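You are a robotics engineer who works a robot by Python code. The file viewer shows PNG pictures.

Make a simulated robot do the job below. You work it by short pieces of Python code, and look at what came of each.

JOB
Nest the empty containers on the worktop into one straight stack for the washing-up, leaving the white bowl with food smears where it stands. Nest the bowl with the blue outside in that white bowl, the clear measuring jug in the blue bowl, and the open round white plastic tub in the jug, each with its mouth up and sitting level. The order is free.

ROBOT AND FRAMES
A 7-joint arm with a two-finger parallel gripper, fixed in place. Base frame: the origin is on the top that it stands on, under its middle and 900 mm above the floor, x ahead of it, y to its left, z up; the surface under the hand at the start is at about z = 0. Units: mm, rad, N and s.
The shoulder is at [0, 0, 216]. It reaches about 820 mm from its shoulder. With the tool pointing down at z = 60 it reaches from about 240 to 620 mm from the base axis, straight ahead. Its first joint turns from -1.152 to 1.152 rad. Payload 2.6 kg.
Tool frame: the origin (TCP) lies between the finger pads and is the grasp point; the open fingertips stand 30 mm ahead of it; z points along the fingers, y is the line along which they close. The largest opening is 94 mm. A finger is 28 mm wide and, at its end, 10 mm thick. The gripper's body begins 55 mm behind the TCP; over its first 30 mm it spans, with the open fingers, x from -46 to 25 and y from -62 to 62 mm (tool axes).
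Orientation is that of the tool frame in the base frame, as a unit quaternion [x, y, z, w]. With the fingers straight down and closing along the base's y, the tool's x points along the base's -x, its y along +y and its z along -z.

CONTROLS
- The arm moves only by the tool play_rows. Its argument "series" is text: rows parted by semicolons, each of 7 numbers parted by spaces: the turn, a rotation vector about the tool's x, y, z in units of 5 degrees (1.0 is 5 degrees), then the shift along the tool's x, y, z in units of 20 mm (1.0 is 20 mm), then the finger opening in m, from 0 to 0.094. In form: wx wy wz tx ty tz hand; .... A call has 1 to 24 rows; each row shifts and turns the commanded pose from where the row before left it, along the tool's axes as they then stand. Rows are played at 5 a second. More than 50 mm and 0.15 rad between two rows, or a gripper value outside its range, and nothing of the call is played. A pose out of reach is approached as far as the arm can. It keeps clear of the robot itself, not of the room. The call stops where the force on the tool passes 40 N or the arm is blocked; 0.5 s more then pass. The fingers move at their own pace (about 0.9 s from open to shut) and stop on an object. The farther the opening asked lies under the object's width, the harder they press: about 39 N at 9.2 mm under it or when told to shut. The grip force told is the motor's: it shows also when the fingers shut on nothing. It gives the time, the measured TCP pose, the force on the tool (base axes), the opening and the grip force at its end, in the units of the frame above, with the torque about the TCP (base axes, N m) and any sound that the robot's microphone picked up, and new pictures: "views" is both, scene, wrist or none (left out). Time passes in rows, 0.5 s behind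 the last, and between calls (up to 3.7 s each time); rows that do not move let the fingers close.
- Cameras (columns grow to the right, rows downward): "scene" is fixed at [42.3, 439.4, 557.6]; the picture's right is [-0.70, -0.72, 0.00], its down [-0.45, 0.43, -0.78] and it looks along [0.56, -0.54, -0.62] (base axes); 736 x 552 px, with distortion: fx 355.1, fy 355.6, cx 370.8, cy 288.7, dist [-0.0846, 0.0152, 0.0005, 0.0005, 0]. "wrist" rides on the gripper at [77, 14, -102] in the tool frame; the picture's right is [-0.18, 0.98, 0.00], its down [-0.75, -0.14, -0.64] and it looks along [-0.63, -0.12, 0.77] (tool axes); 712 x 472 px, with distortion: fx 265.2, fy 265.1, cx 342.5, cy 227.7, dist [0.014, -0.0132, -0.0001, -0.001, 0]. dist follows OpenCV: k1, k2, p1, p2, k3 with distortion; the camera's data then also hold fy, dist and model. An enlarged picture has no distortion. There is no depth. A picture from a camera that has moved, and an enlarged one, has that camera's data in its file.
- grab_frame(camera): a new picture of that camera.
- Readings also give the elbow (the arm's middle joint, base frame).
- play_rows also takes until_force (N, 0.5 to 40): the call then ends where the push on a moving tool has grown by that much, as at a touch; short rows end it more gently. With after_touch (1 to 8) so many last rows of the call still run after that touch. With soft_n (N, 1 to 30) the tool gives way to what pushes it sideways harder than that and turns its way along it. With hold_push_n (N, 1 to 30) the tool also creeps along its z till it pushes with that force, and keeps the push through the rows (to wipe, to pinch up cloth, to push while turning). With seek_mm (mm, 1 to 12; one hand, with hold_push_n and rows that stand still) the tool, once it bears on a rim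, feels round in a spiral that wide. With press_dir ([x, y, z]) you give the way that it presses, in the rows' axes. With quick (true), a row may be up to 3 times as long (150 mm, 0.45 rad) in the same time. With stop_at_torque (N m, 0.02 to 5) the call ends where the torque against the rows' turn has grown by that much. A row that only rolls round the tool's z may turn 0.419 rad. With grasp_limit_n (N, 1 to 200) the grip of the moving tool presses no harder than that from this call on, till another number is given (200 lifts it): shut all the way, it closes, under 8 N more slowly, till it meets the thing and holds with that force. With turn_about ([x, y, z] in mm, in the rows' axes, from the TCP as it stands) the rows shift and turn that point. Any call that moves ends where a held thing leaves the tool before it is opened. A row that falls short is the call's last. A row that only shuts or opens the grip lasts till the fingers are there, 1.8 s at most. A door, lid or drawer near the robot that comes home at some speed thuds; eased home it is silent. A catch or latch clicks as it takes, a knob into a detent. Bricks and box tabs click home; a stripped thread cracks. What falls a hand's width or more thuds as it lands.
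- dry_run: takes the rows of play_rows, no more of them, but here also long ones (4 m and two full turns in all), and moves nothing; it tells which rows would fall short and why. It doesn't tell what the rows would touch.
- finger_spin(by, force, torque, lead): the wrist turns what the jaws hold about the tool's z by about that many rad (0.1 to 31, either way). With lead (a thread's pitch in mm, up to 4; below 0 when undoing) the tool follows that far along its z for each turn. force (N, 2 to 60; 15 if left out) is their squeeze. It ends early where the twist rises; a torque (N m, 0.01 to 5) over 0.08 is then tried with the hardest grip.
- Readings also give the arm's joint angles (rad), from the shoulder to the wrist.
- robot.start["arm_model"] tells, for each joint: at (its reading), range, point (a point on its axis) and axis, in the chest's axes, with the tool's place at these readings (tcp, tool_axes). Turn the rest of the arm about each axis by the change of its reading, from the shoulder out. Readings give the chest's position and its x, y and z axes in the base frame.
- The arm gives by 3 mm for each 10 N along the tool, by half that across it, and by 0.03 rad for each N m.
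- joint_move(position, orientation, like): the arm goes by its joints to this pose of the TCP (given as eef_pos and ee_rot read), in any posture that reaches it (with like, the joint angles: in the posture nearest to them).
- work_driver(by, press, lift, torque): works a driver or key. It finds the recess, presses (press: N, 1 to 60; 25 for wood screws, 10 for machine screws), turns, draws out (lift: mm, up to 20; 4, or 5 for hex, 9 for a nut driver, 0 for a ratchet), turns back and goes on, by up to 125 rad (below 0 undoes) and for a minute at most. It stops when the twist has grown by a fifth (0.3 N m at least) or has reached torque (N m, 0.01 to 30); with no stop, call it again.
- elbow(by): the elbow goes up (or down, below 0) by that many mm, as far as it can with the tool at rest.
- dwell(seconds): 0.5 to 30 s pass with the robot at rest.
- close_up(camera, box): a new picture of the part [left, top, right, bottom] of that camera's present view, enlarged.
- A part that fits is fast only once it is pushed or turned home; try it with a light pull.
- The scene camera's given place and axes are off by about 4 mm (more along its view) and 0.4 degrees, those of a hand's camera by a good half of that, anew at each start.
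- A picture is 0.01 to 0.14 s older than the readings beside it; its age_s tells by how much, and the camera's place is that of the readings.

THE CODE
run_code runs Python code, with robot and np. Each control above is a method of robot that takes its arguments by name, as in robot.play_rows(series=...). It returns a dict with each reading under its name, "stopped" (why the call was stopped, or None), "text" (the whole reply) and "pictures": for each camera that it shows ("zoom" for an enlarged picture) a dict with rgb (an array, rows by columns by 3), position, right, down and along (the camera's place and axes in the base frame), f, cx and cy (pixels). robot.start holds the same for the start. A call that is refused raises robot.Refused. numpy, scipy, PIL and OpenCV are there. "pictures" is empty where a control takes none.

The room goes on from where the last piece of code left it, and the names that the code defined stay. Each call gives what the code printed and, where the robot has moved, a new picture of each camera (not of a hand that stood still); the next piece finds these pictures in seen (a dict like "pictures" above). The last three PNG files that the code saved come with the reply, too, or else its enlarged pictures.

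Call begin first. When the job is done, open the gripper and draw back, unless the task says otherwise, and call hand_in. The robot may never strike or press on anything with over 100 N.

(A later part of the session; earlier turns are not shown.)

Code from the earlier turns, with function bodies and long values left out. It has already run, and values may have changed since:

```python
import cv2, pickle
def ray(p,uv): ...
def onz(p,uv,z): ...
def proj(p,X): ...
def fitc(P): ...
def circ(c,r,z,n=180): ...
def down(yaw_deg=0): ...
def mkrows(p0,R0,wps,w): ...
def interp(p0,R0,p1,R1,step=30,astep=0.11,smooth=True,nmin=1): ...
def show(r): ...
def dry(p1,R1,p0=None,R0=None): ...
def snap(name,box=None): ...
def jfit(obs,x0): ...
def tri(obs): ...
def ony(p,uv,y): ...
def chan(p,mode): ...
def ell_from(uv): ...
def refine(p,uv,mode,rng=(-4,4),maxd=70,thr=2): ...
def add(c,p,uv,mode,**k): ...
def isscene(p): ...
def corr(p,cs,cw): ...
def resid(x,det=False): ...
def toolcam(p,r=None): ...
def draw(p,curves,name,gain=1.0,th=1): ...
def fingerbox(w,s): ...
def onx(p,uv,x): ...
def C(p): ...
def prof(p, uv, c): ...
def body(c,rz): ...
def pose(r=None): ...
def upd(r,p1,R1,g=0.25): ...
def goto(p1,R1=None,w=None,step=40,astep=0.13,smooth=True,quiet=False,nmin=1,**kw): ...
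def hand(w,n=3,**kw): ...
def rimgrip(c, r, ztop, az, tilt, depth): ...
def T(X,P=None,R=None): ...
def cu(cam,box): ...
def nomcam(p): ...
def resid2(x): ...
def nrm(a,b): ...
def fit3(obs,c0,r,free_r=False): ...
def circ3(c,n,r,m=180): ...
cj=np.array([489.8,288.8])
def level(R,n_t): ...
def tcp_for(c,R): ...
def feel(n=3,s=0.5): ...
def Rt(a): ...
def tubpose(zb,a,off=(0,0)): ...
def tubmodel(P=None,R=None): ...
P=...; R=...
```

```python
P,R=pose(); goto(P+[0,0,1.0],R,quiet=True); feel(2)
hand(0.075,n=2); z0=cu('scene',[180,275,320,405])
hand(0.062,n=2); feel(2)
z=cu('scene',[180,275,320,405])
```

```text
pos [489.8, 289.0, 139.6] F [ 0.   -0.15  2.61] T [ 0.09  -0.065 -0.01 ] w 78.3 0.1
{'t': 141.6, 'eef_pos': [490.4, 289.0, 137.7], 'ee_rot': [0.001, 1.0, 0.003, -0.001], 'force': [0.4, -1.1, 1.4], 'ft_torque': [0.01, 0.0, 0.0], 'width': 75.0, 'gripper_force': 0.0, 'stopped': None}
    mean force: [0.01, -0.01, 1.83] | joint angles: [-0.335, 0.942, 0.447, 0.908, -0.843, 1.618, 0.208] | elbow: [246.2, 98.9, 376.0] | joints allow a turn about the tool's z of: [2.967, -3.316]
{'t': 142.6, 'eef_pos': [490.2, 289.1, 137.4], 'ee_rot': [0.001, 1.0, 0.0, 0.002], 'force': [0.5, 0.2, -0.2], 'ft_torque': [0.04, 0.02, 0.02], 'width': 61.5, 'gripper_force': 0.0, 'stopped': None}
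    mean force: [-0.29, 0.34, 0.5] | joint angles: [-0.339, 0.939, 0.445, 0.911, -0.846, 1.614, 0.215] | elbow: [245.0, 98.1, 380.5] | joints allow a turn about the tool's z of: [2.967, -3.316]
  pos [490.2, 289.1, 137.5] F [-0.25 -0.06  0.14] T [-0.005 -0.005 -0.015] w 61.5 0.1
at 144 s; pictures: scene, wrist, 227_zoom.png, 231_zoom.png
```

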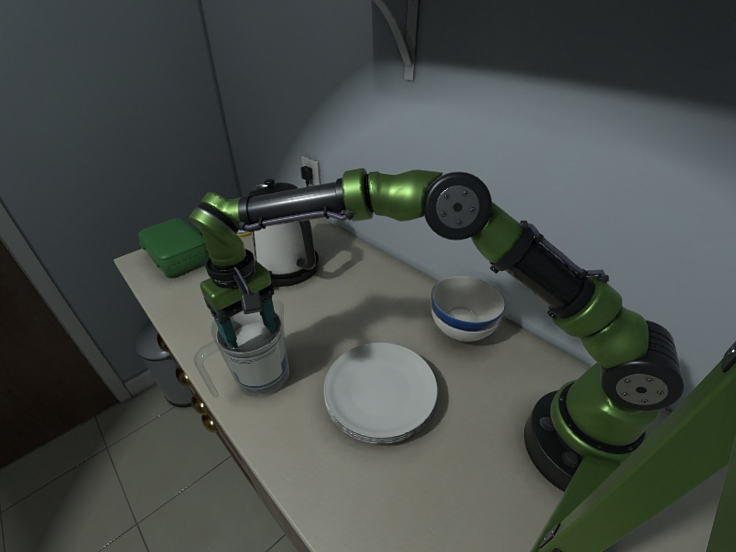

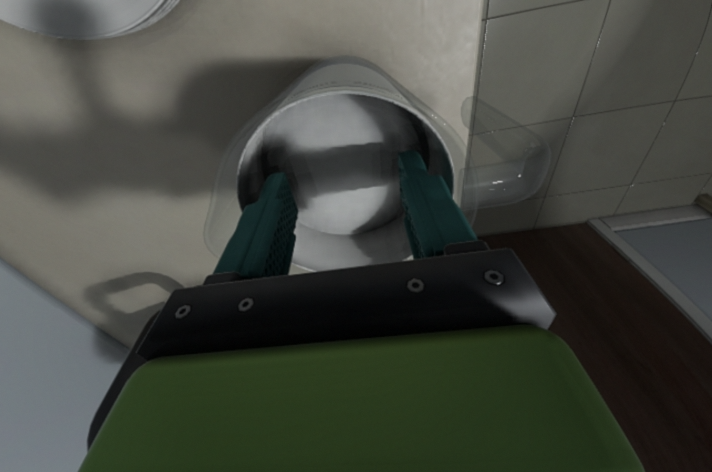

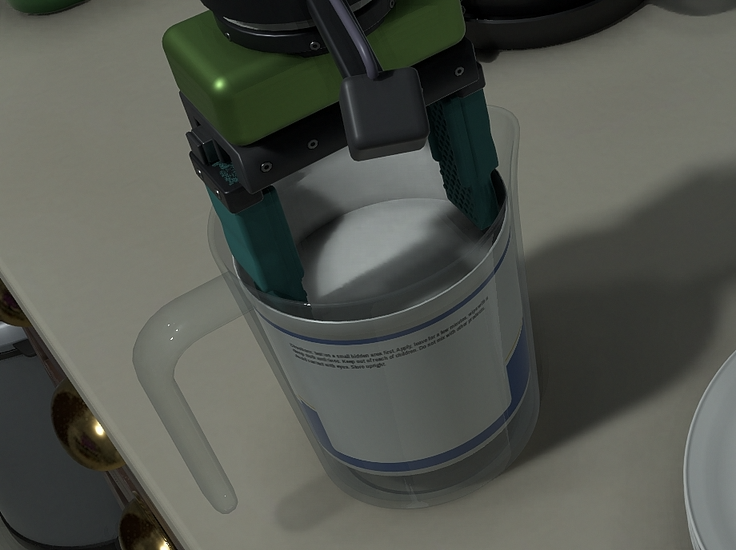

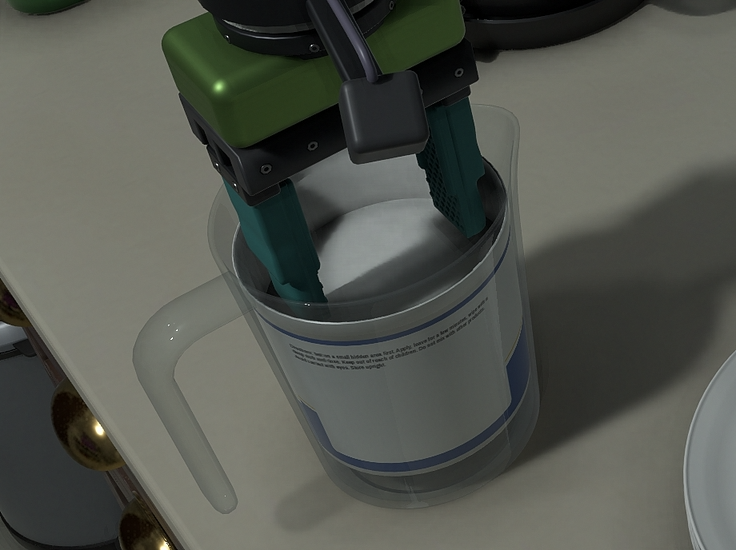

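```python
P,R=pose()
goto(P+[0,0,70],R,step=12,until_force=4,quiet=True)
goto([470,300,225],down(-50),quiet=True)
print(dry([*cj,160],down(-101)))
goto([480,335,235],down(-90),w=0.070)
w=cu('wrist',[230,20,490,240]); z=cu('scene',[180,285,320,405])
```

```text
every row is in reach
aim [480. 335. 235.] rot err [ 0.24 -0.08  0.16]
{'t': 153.4, 'eef_pos': [477.3, 333.9, 234.4], 'ee_rot': [0.706, 0.708, 0.002, -0.001], 'force': [0.8, -0.1, 1.2], 'ft_torque': [0.01, -0.02, 0.0], 'width': 69.7, 'gripper_force': 0.1, 'stopped': None}
    joint angles: [-0.572, 1.182, 0.836, 0.094, -1.737, 2.428, 1.286] | elbow: [234.9, 173.4, 317.9] | joints allow a turn about the tool's z of: [0.0, 0.0]
at 153 s; pictures: scene, wrist, 237_zoom.png, 238_zoom.png
```

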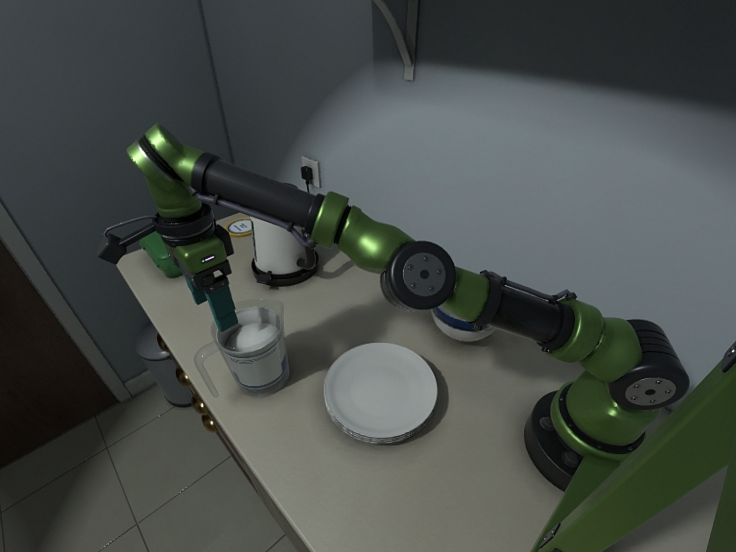

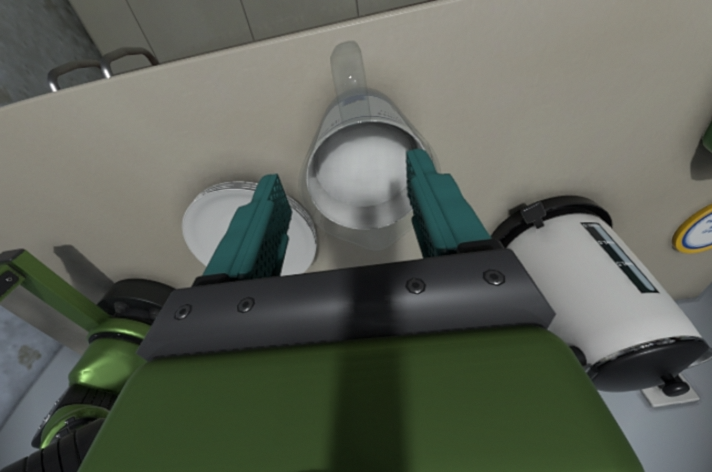

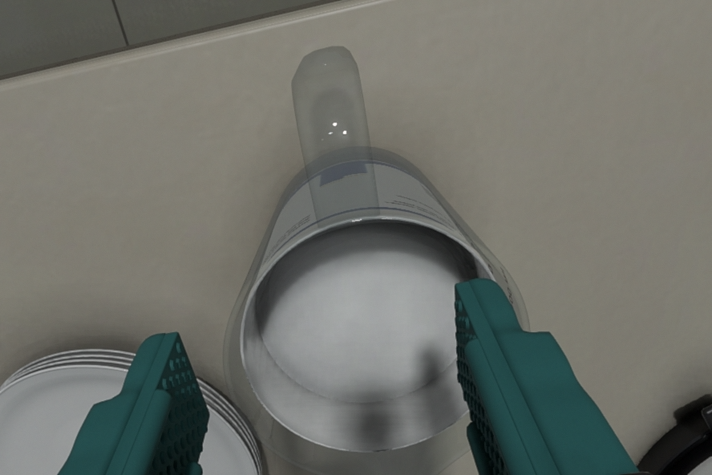

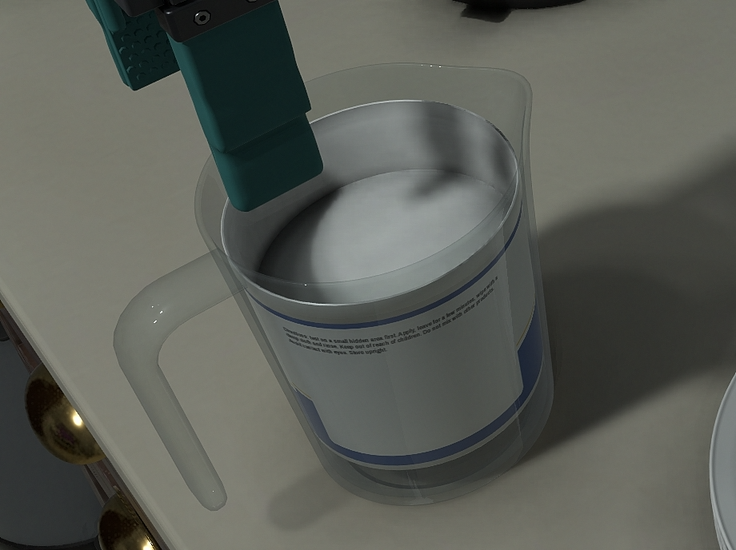

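```python
us=[(221,228),(235,185),(330,113),(400,100),(470,112),(510,145),(521,185),(505,228),(450,275),(380,300),(320,305),(260,288),(230,258)]
uw4=[(243,335),(255,290),(295,245),(360,221),(420,227),(465,252),(255,385),(300,432),(375,452),(440,435)]
qs=refine(z,us,'bright',rng=(-5,4),maxd=35); qw=refine(w,uw4,'bright',rng=(-5,4),maxd=30)
cT,nT=fit3([(C(z),qs),(C(w),qw)],[490,289,132],54,True)
js=[(195,205),(210,155),(320,77),(395,63),(500,207),(430,260),(320,286),(240,270),(205,240)]
jw=[(223,355),(233,305),(265,260),(450,232),(500,270),(524,315),(235,410)]
print(jfit([(C(z),js),(C(w),jw)],[490,289,59,148]))
print(fitc(onz(C(z),js,148.3)), fitc(onz(C(z),qs,132)))
cj=np.array([490.5,288.3])
goto([*cj,200],down(-101),step=15)
w=cu('wrist',[200,20,490,270]); z=cu('scene',[180,265,320,405])
draw(C(w),[circ(cj,59.2,148.3),circ(cj,54,132)],'o1.png',1.4); draw(C(z),[circ(cj,59.2,148.3),circ(cj,54,132),T(fingerbox(70,1)),T(fingerbox(70,-1))],'o2.png',1.4)
```

```text
centre [490.2 288.5 132.6] axis lean x,y deg [-0.71 -0.57] r [54.] rms 0.47
(array([489.7, 288.4,  59.1, 148.8]), 0.41)
(array([490.19526995, 287.96319879]), np.float64(59.14507924620745), np.float64(0.12688509406670218)) (array([491.22211715, 287.81121082]), np.float64(54.07813498793991), np.float64(0.26127529774287417))
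aim [490.5 288.3 200. ] rot err [-0.32  0.03  0.04]
{'t': 154.9, 'eef_pos': [491.3, 286.9, 198.4], 'ee_rot': [0.771, 0.636, -0.002, 0.002], 'force': [-0.1, -0.1, -0.2], 'ft_torque': [-0.02, 0.01, -0.04], 'width': 69.7, 'gripper_force': 0.1, 'stopped': None}
    joint angles: [-0.202, 1.052, 1.038, 0.73, -1.529, 2.03, 1.902] | elbow: [265.7, 77.9, 359.4] | joints allow a turn about the tool's z of: [1.047, -4.887]
at 155 s; pictures: scene, wrist, o1.png, o2.png
```

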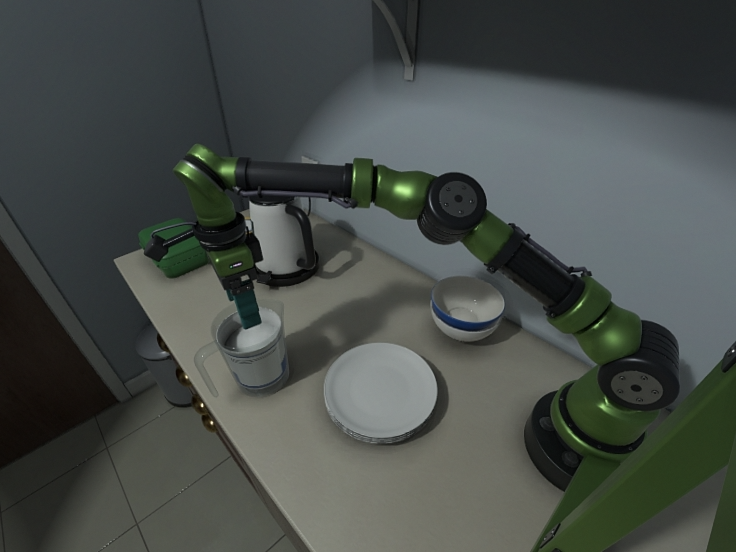

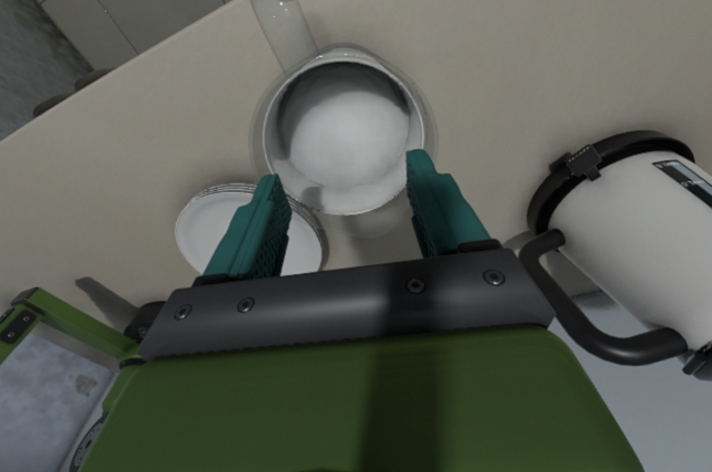

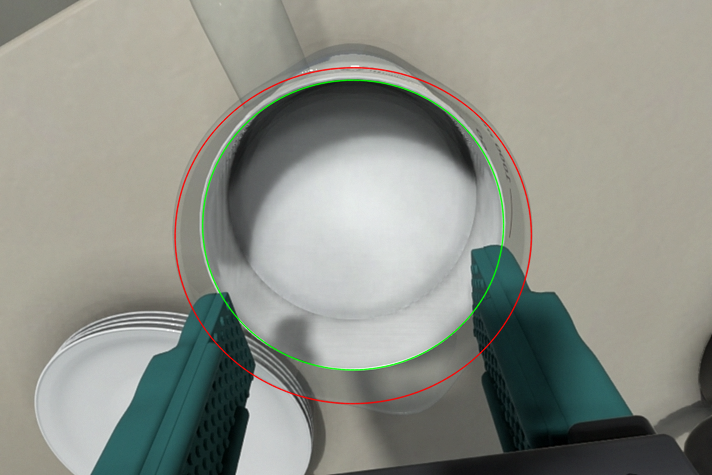

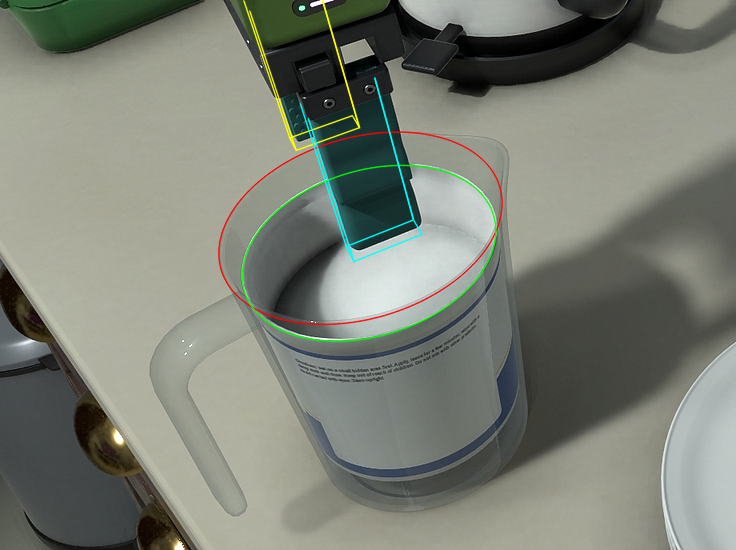

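```python
cj=np.array([490.1,288.3])
goto([*cj,185],down(-88),step=10,quiet=True)
r=goto([*cj,162],down(-88),step=6,until_force=3)
for wd in (0.078,0.082,0.086,0.090):
    r=hand(wd,n=2)
w=cu('wrist',[180,20,510,280]); z=cu('scene',[180,265,320,405])
```

```text
aim [490.1 288.3 162. ] rot err [ 0.16 -0.16  0.11]
{'t': 157.5, 'eef_pos': [491.6, 288.1, 161.9], 'ee_rot': [0.694, 0.72, 0.002, 0.0], 'force': [-0.2, 0.4, 0.4], 'ft_torque': [-0.02, 0.0, -0.02], 'width': 69.7, 'gripper_force': 0.1, 'stopped': None}
    joint angles: [-0.148, 1.086, 1.066, 0.85, -1.489, 1.888, 1.796] | elbow: [274.3, 66.7, 350.9] | joints allow a turn about the tool's z of: [1.222, -4.712]
{'t': 158.2, 'eef_pos': [491.6, 288.1, 161.8], 'ee_rot': [0.694, 0.72, 0.002, 0.0], 'force': [-0.2, 0.2, -0.5], 'ft_torque': [0.02, 0.01, 0.0], 'width': 77.5, 'gripper_force': 0.1, 'stopped': None}
    mean force: [-0.35, 0.09, -0.48] | joint angles: [-0.148, 1.086, 1.066, 0.852, -1.489, 1.888, 1.796] | elbow: [274.3, 66.7, 350.9] | joints allow a turn about the tool's z of: [1.222, -4.712]
{'t': 159.1, 'eef_pos': [491.6, 288.1, 161.9], 'ee_rot': [0.694, 0.72, 0.002, 0.0], 'force': [-0.7, 0.4, 0.3], 'ft_torque': [-0.02, 0.0, 0.0], 'width': 81.6, 'gripper_force': 0.1, 'stopped': None}
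    mean force: [-0.27, -0.08, 0.0] | joint angles: [-0.148, 1.086, 1.066, 0.852, -1.489, 1.888, 1.796] | elbow: [274.3, 66.7, 350.9] | joints allow a turn about the tool's z of: [1.222, -4.712]
{'t': 159.8, 'eef_pos': [491.6, 288.1, 161.9], 'ee_rot': [0.694, 0.72, 0.002, 0.0], 'force': [0.2, -0.6, 0.2], 'ft_torque': [-0.01, -0.01, 0.01], 'width': 85.6, 'gripper_force': 0.1, 'stopped': None}
    mean force: [0.06, -0.04, -0.09] | joint angles: [-0.148, 1.086, 1.066, 0.852, -1.489, 1.888, 1.796] | elbow: [274.3, 66.7, 350.9] | joints allow a turn about the tool's z of: [1.222, -4.712]
{'t': 160.7, 'eef_pos': [491.6, 288.1, 161.8], 'ee_rot': [0.694, 0.72, 0.002, 0.0], 'force': [0.2, 0.1, 0.4], 'ft_torque': [0.0, 0.0, 0.04], 'width': 87.9, 'gripper_force': 0.0, 'stopped': None}
    mean force: [0.11, 0.04, -0.12] | joint angles: [-0.148, 1.086, 1.066, 0.85, -1.489, 1.888, 1.796] | elbow: [274.3, 66.7, 350.9] | joints allow a turn about the tool's z of: [1.222, -4.712]
at 161 s; pictures: scene, wrist, 250_zoom.png, 251_zoom.png
```

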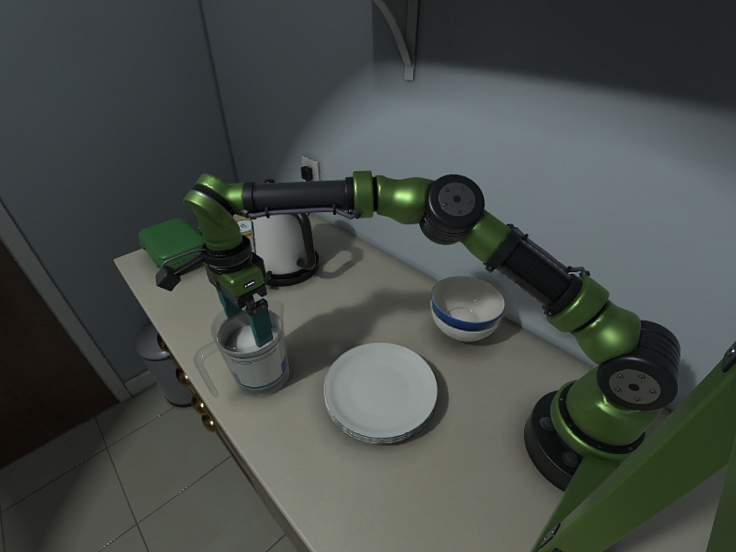

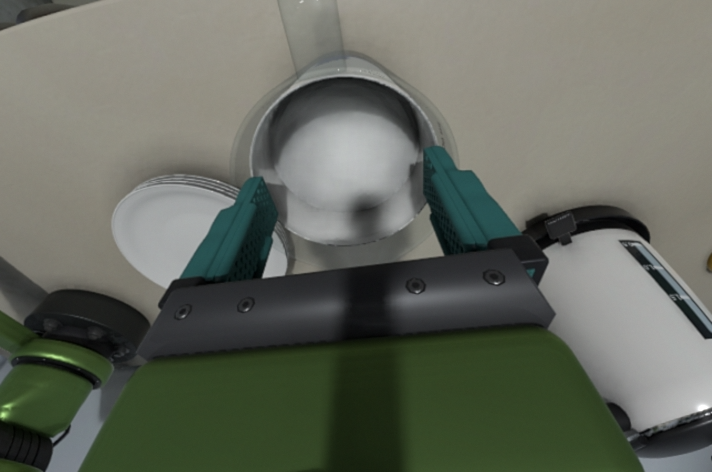

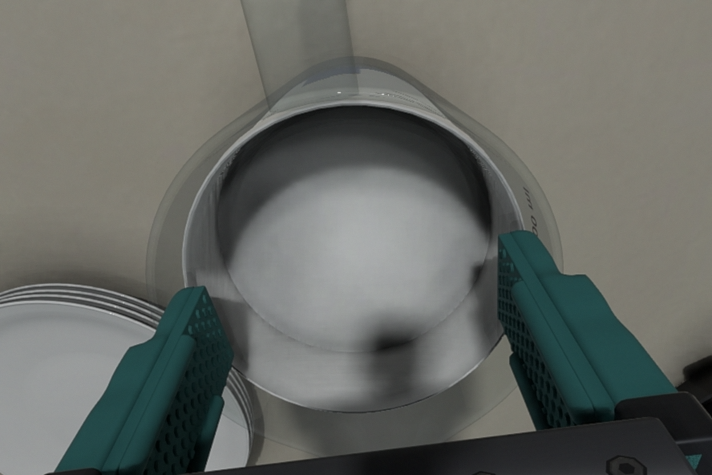

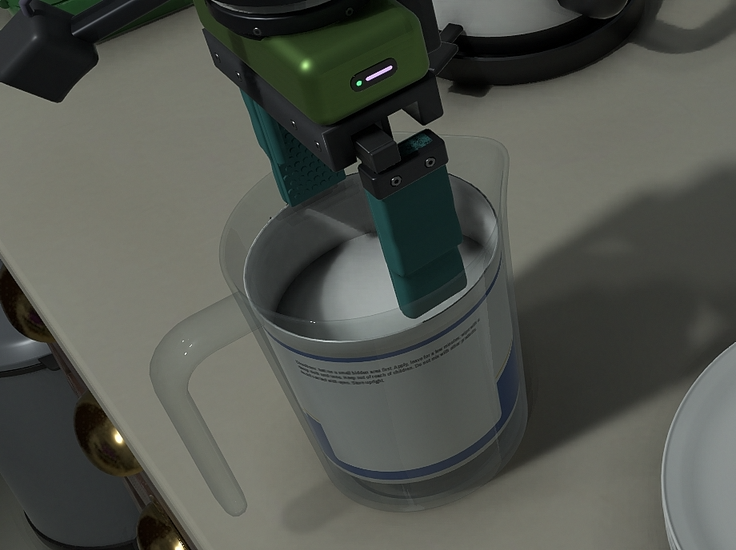

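```python
hand(0.094,n=3)
Pj0=pose()[0]
w0=cu('wrist',[180,20,510,280])
P,R=pose(); goto(P+[0,0,10],R,step=3)
feel(2,1.0); w1=cu('wrist',[180,20,510,280])
feel(3,2.0); w2=cu('wrist',[180,20,510,280]); z=cu('scene',[180,265,320,405])
def shift(a,b,box):
    x0,y0,x1,y1=box; A=cv2.cvtColor(a['rgb'],cv2.COLOR_RGB2GRAY).astype(np.float32); B=cv2.cvtColor(b['rgb'],cv2.COLOR_RGB2GRAY).astype(np.float32)
    m=cv2.matchTemplate(B[y0-15:y1+15,x0-15:x1+15],A[y0:y1,x0:x1],cv2.TM_CCOEFF_NORMED); _,v,_,l=cv2.minMaxLoc(m); return (l[0]-15,l[1]-15),round(v,2)
for bx in [(260,85,450,140),(260,380,450,420)]: print(shift(w0,w1,bx),shift(w1,w2,bx))
```

```text
{'t': 166.2, 'eef_pos': [491.6, 288.0, 161.8], 'ee_rot': [0.694, 0.72, 0.002, 0.0], 'force': [0.5, -0.5, -0.2], 'ft_torque': [-0.03, -0.01, 0.01], 'width': 89.1, 'gripper_force': 0.1, 'stopped': None}
    mean force: [0.1, -0.42, 0.05] | joint angles: [-0.148, 1.086, 1.066, 0.85, -1.489, 1.888, 1.796] | elbow: [274.3, 66.7, 350.9] | joints allow a turn about the tool's z of: [1.222, -4.712]
aim [491.3 288.1 171.9] rot err [ 0.03 -0.03  0.02]
{'t': 167.5, 'eef_pos': [490.8, 288.9, 171.7], 'ee_rot': [0.694, 0.72, 0.002, 0.0], 'force': [0.0, 0.1, -2.7], 'ft_torque': [0.0, 0.02, 0.02], 'width': 89.1, 'gripper_force': 0.1, 'stopped': None}
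    joint angles: [-0.159, 1.073, 1.056, 0.829, -1.485, 1.913, 1.772] | elbow: [271.2, 69.2, 353.7] | joints allow a turn about the tool's z of: [1.222, -4.712]
  pos [490.8, 288.9, 171.7] F [-0.09  0.12 -2.  ] T [-0.005  0.01   0.025] w 89.1 0.1
  pos [490.8, 288.9, 171.7] F [-0.08 -0.04 -1.99] T [-0.013 -0.007  0.003] w 89.1 0.1
((0, 0), 1.0) ((0, 0), 1.0)
((0, 0), 0.99) ((0, 0), 1.0)
at 176 s; pictures: scene, wrist, 258_zoom.png, 262_zoom.png, 263_zoom.png
```

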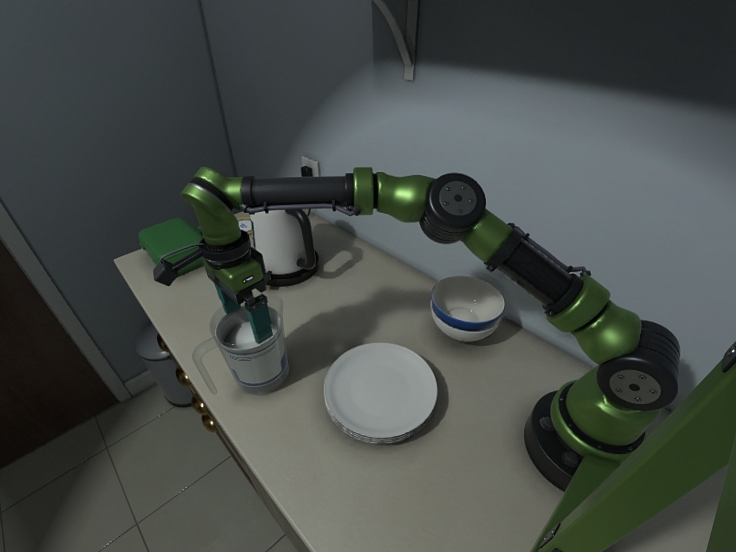

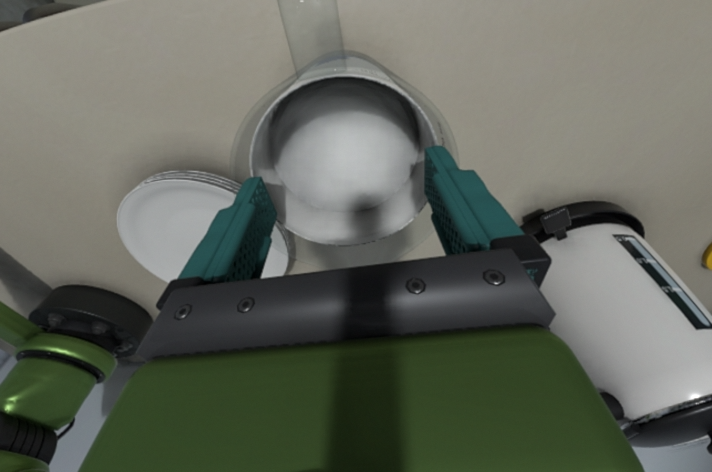

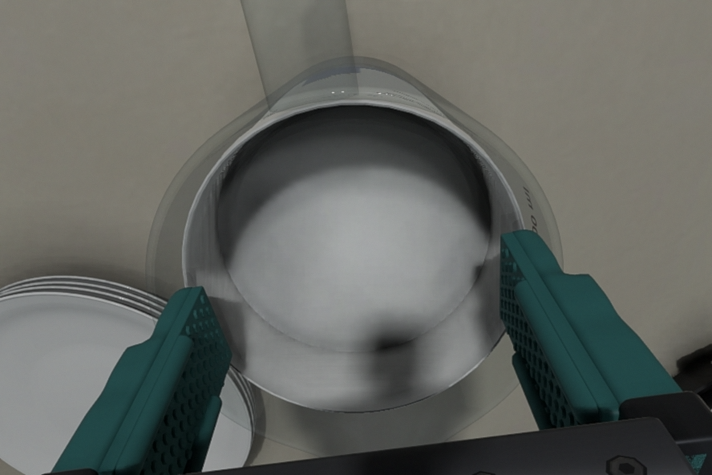

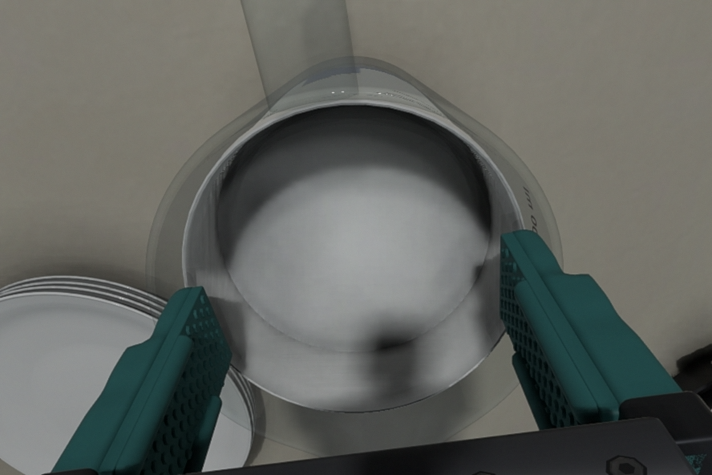

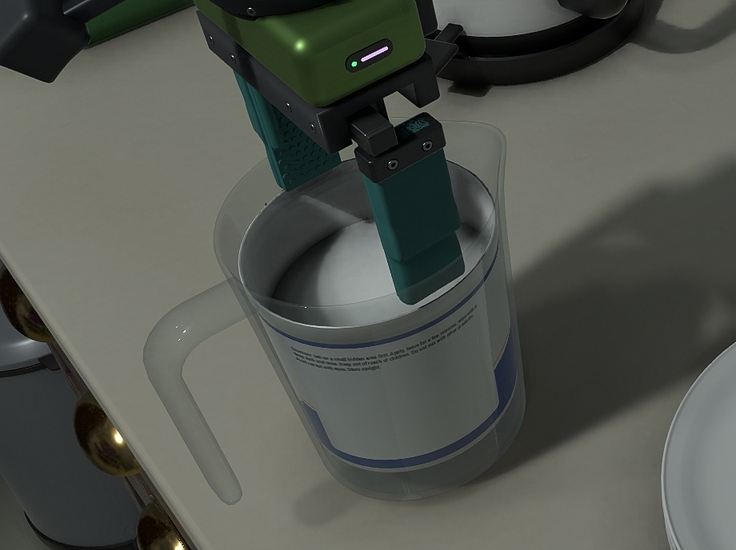

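```python
Rj=pose()[1]
goto([486,282,210],Rj,step=12,quiet=True)
r=goto([470,110,225],Rj,step=22)
r=goto([430,0,285],Rj,step=20)
w=cu('wrist',[180,20,510,280]); print([shift(w0,w,bx) for bx in [(260,85,450,140),(260,380,450,420)]])
z=cu('scene',[412,262,522,350])
qs=refine(z,[(145,205),(165,150),(215,112),(300,91),(400,96),(480,125),(560,185),(601,255),(590,310),(530,355),(420,376),(300,358),(210,305),(160,250)],'blue',rng=(-6,6),maxd=45)
fit3([(C(z),qs)],[296,-92,90],73.4)
```

```text
aim [470. 110. 225.] rot err [-0.14  0.14  0.18]
{'t': 179.7, 'eef_pos': [469.9, 111.2, 224.2], 'ee_rot': [0.693, 0.721, 0.0, 0.0], 'force': [0.3, -0.6, -3.1], 'ft_torque': [0.01, -0.02, -0.01], 'width': 89.1, 'gripper_force': 0.0, 'stopped': None}
    joint angles: [0.445, 0.812, 1.229, 1.311, -1.328, 1.827, 1.66] | elbow: [220.9, -75.0, 422.1] | joints allow a turn about the tool's z of: [1.396, -4.538]
aim [430.   0. 285.] rot err [0.02 0.14 0.18]
{'t': 181.9, 'eef_pos': [429.6, -0.1, 285.4], 'ee_rot': [0.693, 0.721, 0.001, -0.001], 'force': [0.1, 0.4, -1.9], 'ft_torque': [-0.02, 0.03, -0.03], 'width': 89.1, 'gripper_force': 0.1, 'stopped': None}
    joint angles: [0.852, 0.637, 1.367, 1.417, -1.237, 1.913, 1.381] | elbow: [145.7, -122.8, 462.3] | joints allow a turn about the tool's z of: [1.745, -4.363]
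[((0, 0), 0.99), ((15, 5), 0.65)]
centre [297.2 -92.6  95.4] axis lean x,y deg [ 0.55 -0.5 ] r [] rms 0.06
at 182 s; pictures: scene, wrist, 268_zoom.png, 269_zoom.png
```

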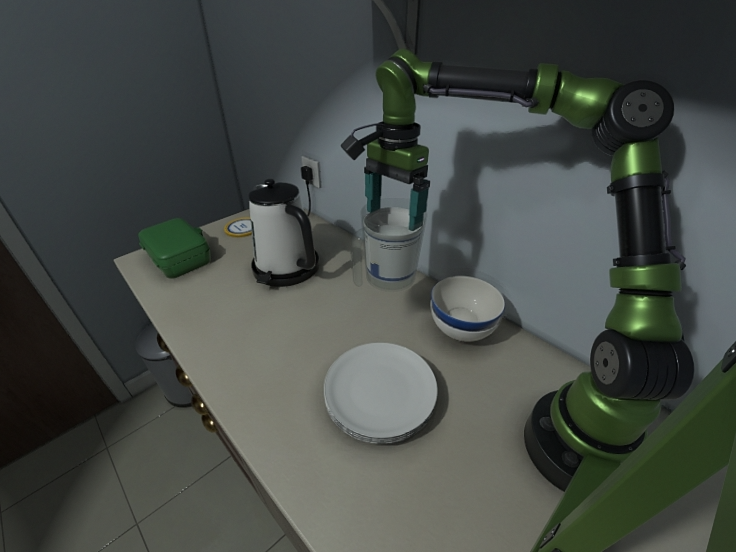

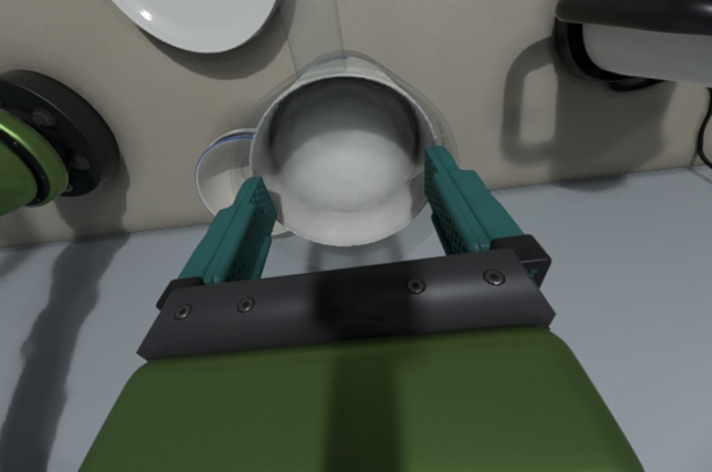

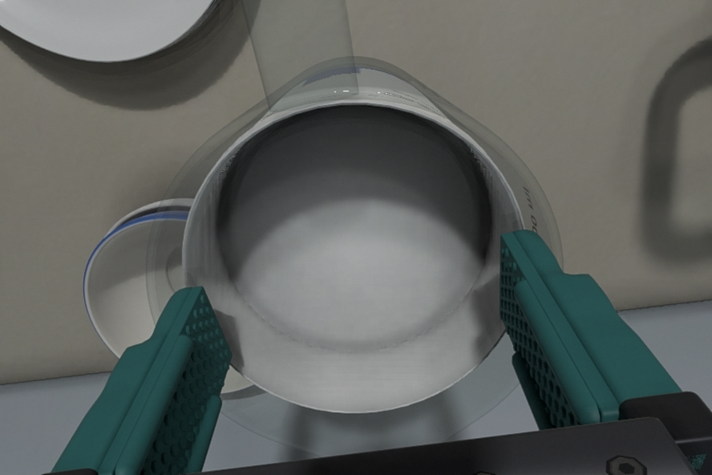

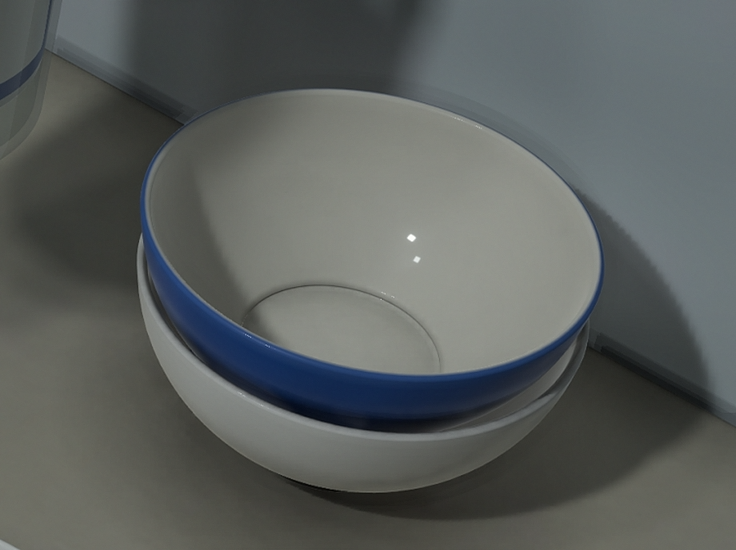

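```python
P,R=pose()
r=robot.elbow(by=20); upd(r,P,R); show(r)
r=robot.elbow(by=30); upd(r,P,R); show(r)
w=cu('wrist',[180,20,510,280]); print([shift(w0,w,bx) for bx in [(260,85,450,140),(260,395,450,425)]])
```

```text
{'t': 182.6, 'eef_pos': [429.7, 0.4, 285.4], 'ee_rot': [0.693, 0.721, 0.0, 0.0], 'force': [-0.9, 0.2, -1.8], 'ft_torque': [-0.02, 0.01, -0.01], 'width': 89.1, 'gripper_force': 0.0, 'stopped': None}
    joint angles: [0.805, 0.548, 1.22, 1.417, -1.093, 1.843, 1.335] | elbow: [137.1, -105.5, 475.3]
{'t': 184.2, 'eef_pos': [429.7, -0.1, 285.4], 'ee_rot': [0.694, 0.72, 0.001, -0.001], 'force': [0.1, 0.2, -1.7], 'ft_torque': [-0.04, 0.01, 0.0], 'width': 89.1, 'gripper_force': 0.0, 'stopped': None}
    joint angles: [0.319, 0.323, 0.421, 1.417, -0.653, 1.716, 1.108] | elbow: [122.6, -26.7, 498.4]
[((0, 0), 0.99), ((15, 4), 0.68)]
at 184 s; pictures: scene, wrist, 273_zoom.png
```

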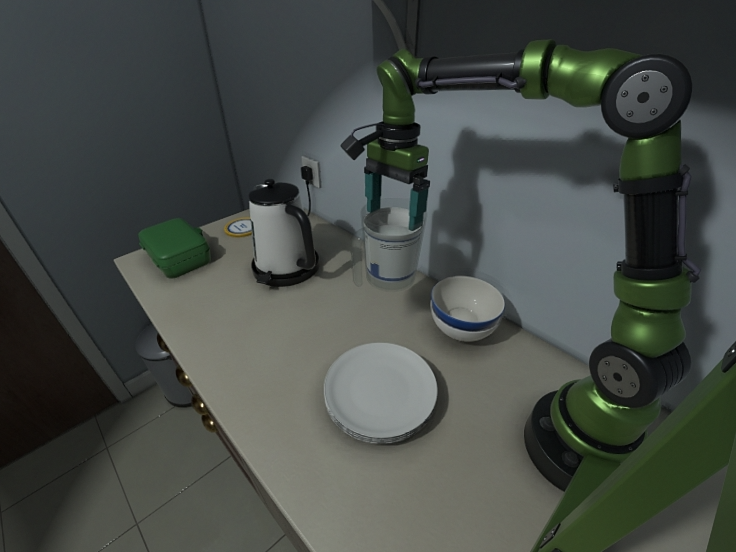

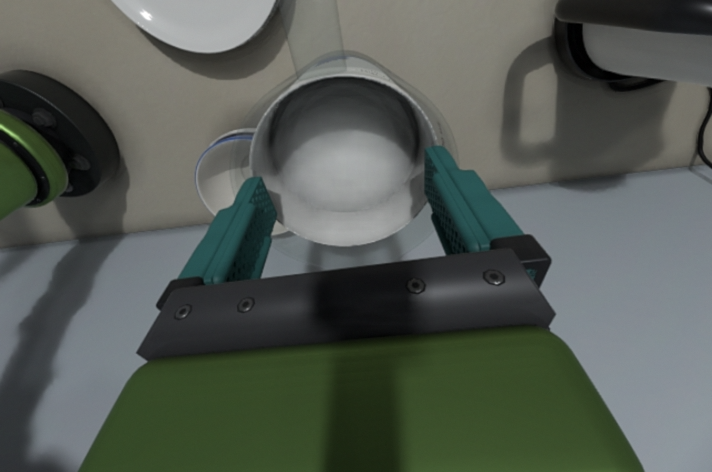

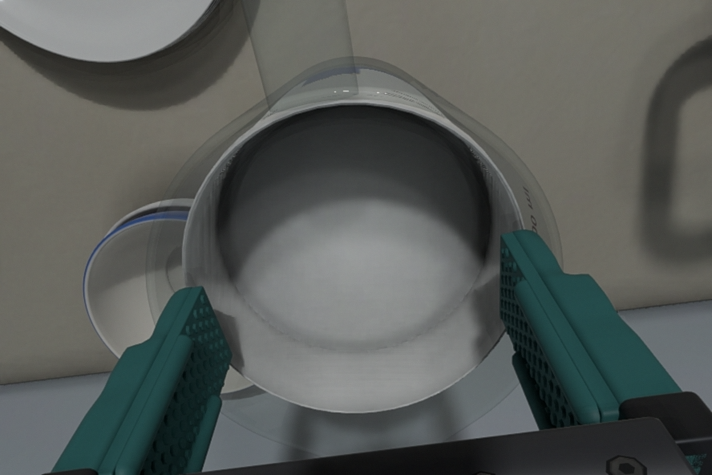

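```python
cB=np.array([296.8,-92.2])
goto([360,-50,285],Rj,step=18)
goto([cB[0]+0.7,cB[1],283],Rj,step=15)
goto([cB[0]+0.7,cB[1],232],Rj,step=10,until_force=2.5)
feel(2)
w=cu('wrist',[180,0,510,260]); z=cu('scene',[405,215,545,350])
P,R=pose()
jm=[T(circ((0,0),59.2,13.5)),T(circ((0,0),50.5,158)),T(circ((0,0),54,29.5))]
draw(C(w),jm+[circ(cB,73.4,95.5)],'o1.png',1.5); draw(C(z),jm+[circ(cB,73.4,95.5)],'o2.png',1.5)
```

```text
aim [360. -50. 285.] rot err [-0.06  0.06  0.01]
{'t': 186.1, 'eef_pos': [359.9, -49.8, 284.6], 'ee_rot': [0.694, 0.72, 0.001, 0.0], 'force': [0.1, 0.0, -1.9], 'ft_torque': [0.01, 0.02, 0.02], 'width': 89.1, 'gripper_force': 0.1, 'stopped': None}
    joint angles: [0.473, 0.087, 0.358, 1.698, -0.515, 1.627, 0.937] | elbow: [51.8, -18.9, 520.7] | joints allow a turn about the tool's z of: [2.094, -4.014]
aim [297.5 -92.2 283. ] rot err [-0.06  0.06  0.01]
{'t': 188.0, 'eef_pos': [297.5, -90.9, 283.1], 'ee_rot': [0.694, 0.72, 0.001, 0.0], 'force': [0.9, 0.2, -2.1], 'ft_torque': [0.0, -0.02, 0.0], 'width': 89.1, 'gripper_force': 0.1, 'stopped': None}
    joint angles: [0.569, -0.082, 0.251, 1.881, -0.452, 1.599, 0.735] | elbow: [3.7, 7.5, 523.3] | joints allow a turn about the tool's z of: [2.269, -3.665]
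aim [297.5 -92.2 232. ] rot err [-0.06  0.22  0.01]
{'t': 190.7, 'eef_pos': [298.3, -92.1, 231.9], 'ee_rot': [0.694, 0.72, 0.0, -0.001], 'force': [0.1, -0.7, -2.0], 'ft_torque': [0.0, -0.01, 0.01], 'width': 89.1, 'gripper_force': 0.1, 'stopped': None}
    joint angles: [0.559, -0.04, 0.251, 2.011, -0.38, 1.386, 0.829] | elbow: [15.2, -3.3, 526.5] | joints allow a turn about the tool's z of: [2.094, -3.84]
  pos [298.2, -92.1, 232.1] F [ 0.08 -0.26 -1.89] T [-0.015  0.005  0.   ] w 89.1 0.2
at 192 s; pictures: scene, wrist, o1.png, o2.png
```

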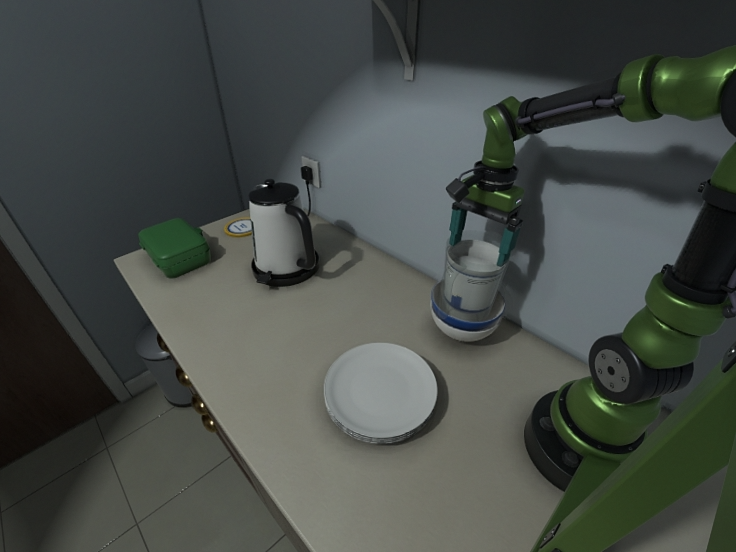

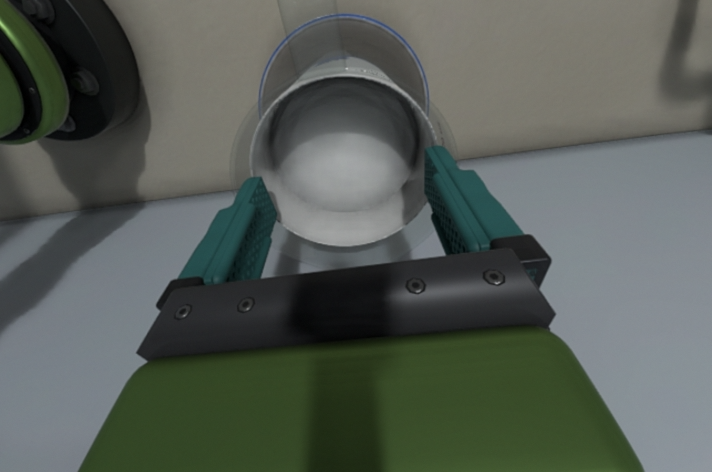

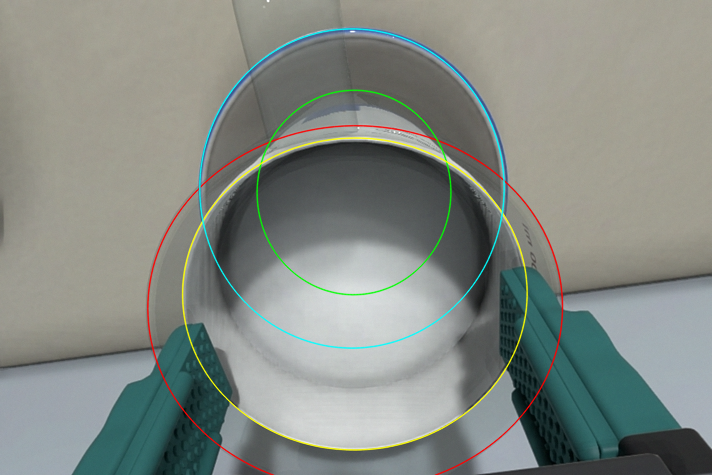

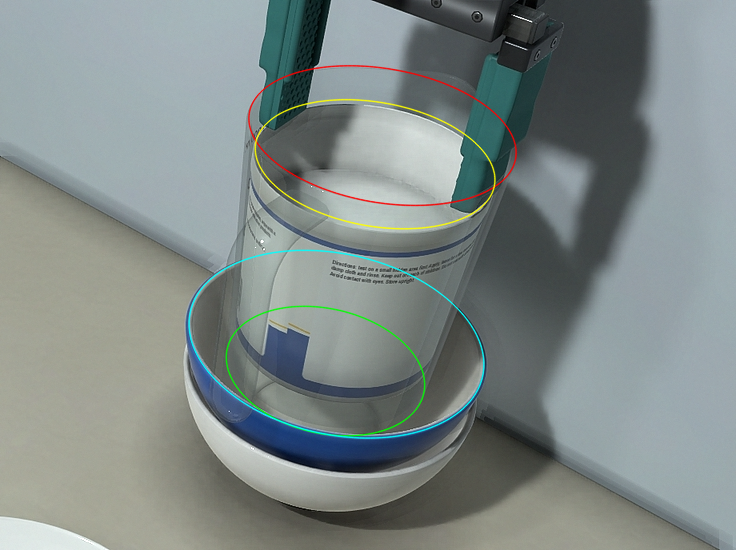

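```python
r=goto([297.6,-92.2,196],Rj,step=1.5,smooth=False,until_force=2)
feel(6)
z=cu('scene',[405,225,535,350])
```

```text
aim [297.6 -92.2 196. ] rot err [0.02 0.14 0.18]
{'t': 195.8, 'eef_pos': [296.9, -91.2, 207.8], 'ee_rot': [0.693, 0.721, 0.001, -0.001], 'force': [-0.4, -0.1, 0.0], 'ft_torque': [-0.06, -0.05, 0.0], 'width': 89.1, 'gripper_force': 0.1, 'stopped': "stopped in row 18: the force on the tool changed by as much as was asked; the commanded pose now lies on the row's line, as far along as the tool got"}
    joint angles: [0.555, -0.014, 0.25, 2.063, -0.354, 1.288, 0.867] | elbow: [23.5, -8.1, 527.0] | joints allow a turn about the tool's z of: [2.094, -3.84] | stopped in row 18: the force on the tool changed by as much as was asked; the commanded pose now lies on the row's line, as far along as the tool got
  pos [296.8, -91.2, 207.8] F [ 0.26 -0.13  0.04] T [-0.023 -0.028 -0.01 ] w 89.1 0.0
at 199 s; pictures: scene, wrist, 290_zoom.png
```

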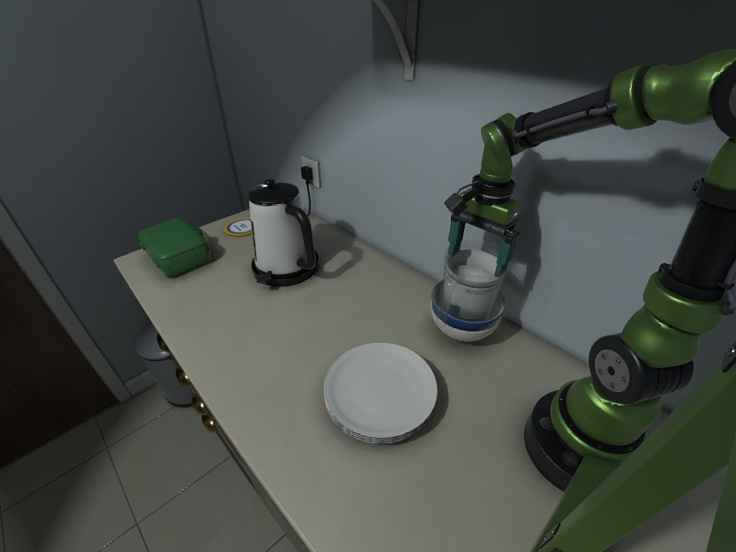

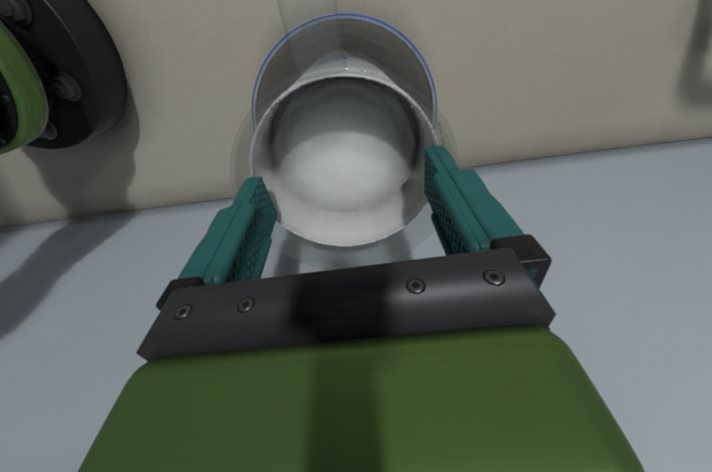

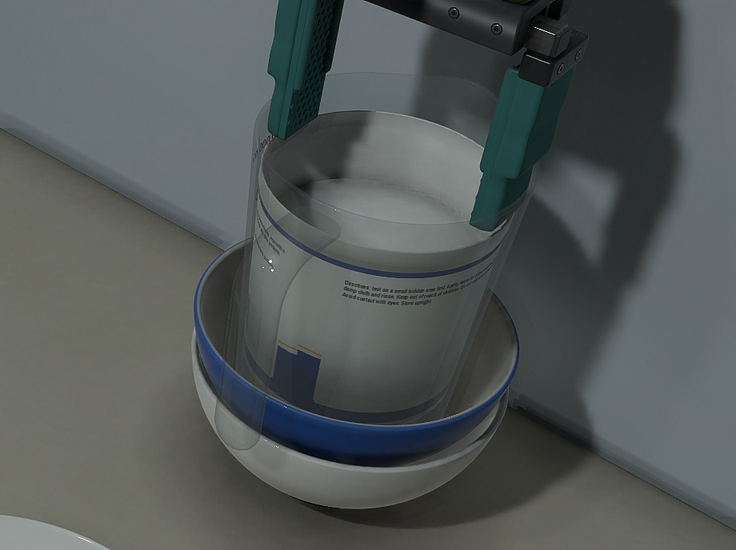

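```python
hand(0.089,n=2)
hand(0.083,n=2)
hand(0.070,n=2); feel(2)
w=cu('wrist',[180,0,510,260]); print([shift(cu('wrist',[180,20,510,280]),w0,(260,85,450,140))])
P,R=pose(); goto(P+[0,0,55],R,step=10,until_force=3)
goto([300,-50,285],R,step=20)
w=cu('wrist',[210,20,490,260]); z=cu('scene',[405,225,535,350])
```

```text
{'t': 199.8, 'eef_pos': [296.9, -91.2, 207.7], 'ee_rot': [0.694, 0.72, 0.001, 0.0], 'force': [-0.2, -0.1, -0.1], 'ft_torque': [-0.03, 0.0, 0.0], 'width': 87.7, 'gripper_force': 0.0, 'stopped': None}
    mean force: [0.33, -0.14, -0.01] | joint angles: [0.555, -0.014, 0.25, 2.063, -0.354, 1.288, 0.867] | elbow: [23.5, -8.1, 527.0] | joints allow a turn about the tool's z of: [2.094, -3.84]
{'t': 200.8, 'eef_pos': [296.9, -91.2, 207.7], 'ee_rot': [0.694, 0.72, 0.001, 0.0], 'force': [0.5, 0.7, 0.6], 'ft_torque': [-0.01, 0.02, -0.05], 'width': 82.8, 'gripper_force': 0.0, 'stopped': None}
    mean force: [-0.12, 0.1, 0.02] | joint angles: [0.555, -0.014, 0.25, 2.063, -0.354, 1.288, 0.867] | elbow: [23.5, -8.1, 527.0] | joints allow a turn about the tool's z of: [2.094, -3.84]
{'t': 201.6, 'eef_pos': [296.9, -91.2, 207.7], 'ee_rot': [0.694, 0.72, 0.001, 0.0], 'force': [0.5, -0.9, 0.3], 'ft_torque': [-0.01, -0.01, -0.03], 'width': 69.9, 'gripper_force': 0.0, 'stopped': None}
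    mean force: [-0.18, 0.04, -0.03] | joint angles: [0.555, -0.014, 0.25, 2.063, -0.354, 1.288, 0.867] | elbow: [23.5, -8.1, 527.0] | joints allow a turn about the tool's z of: [2.094, -3.84]
  pos [296.9, -91.2, 207.7] F [ 0.33  0.43 -0.04] T [0.015 0.005 0.   ] w 69.9 0.1
[((0, 1), 0.93)]
aim [296.9 -91.2 262.7] rot err [-0.03 -0.03 -0.07]
{'t': 205.4, 'eef_pos': [297.3, -92.5, 263.6], 'ee_rot': [0.694, 0.72, 0.001, 0.0], 'force': [-0.1, 1.5, -0.8], 'ft_torque': [-0.02, 0.01, 0.0], 'width': 69.9, 'gripper_force': 0.0, 'stopped': None}
    joint angles: [0.552, -0.072, 0.237, 1.934, -0.424, 1.518, 0.771] | elbow: [8.3, 3.3, 528.3] | joints allow a turn about the tool's z of: [2.269, -3.665]
aim [300. -50. 285.] rot err [-0.11 -0.12 -0.07]
{'t': 206.7, 'eef_pos': [300.2, -49.7, 286.4], 'ee_rot': [0.694, 0.72, 0.001, 0.001], 'force': [0.1, -0.1, -0.5], 'ft_torque': [0.02, -0.03, -0.01], 'width': 69.9, 'gripper_force': 0.0, 'stopped': None}
    joint angles: [0.492, -0.106, 0.302, 1.894, -0.447, 1.609, 0.853] | elbow: [2.0, 11.2, 527.7] | joints allow a turn about the tool's z of: [2.094, -3.84]
at 207 s; pictures: scene, wrist, 298_zoom.png, 301_zoom.png, 302_zoom.png
```

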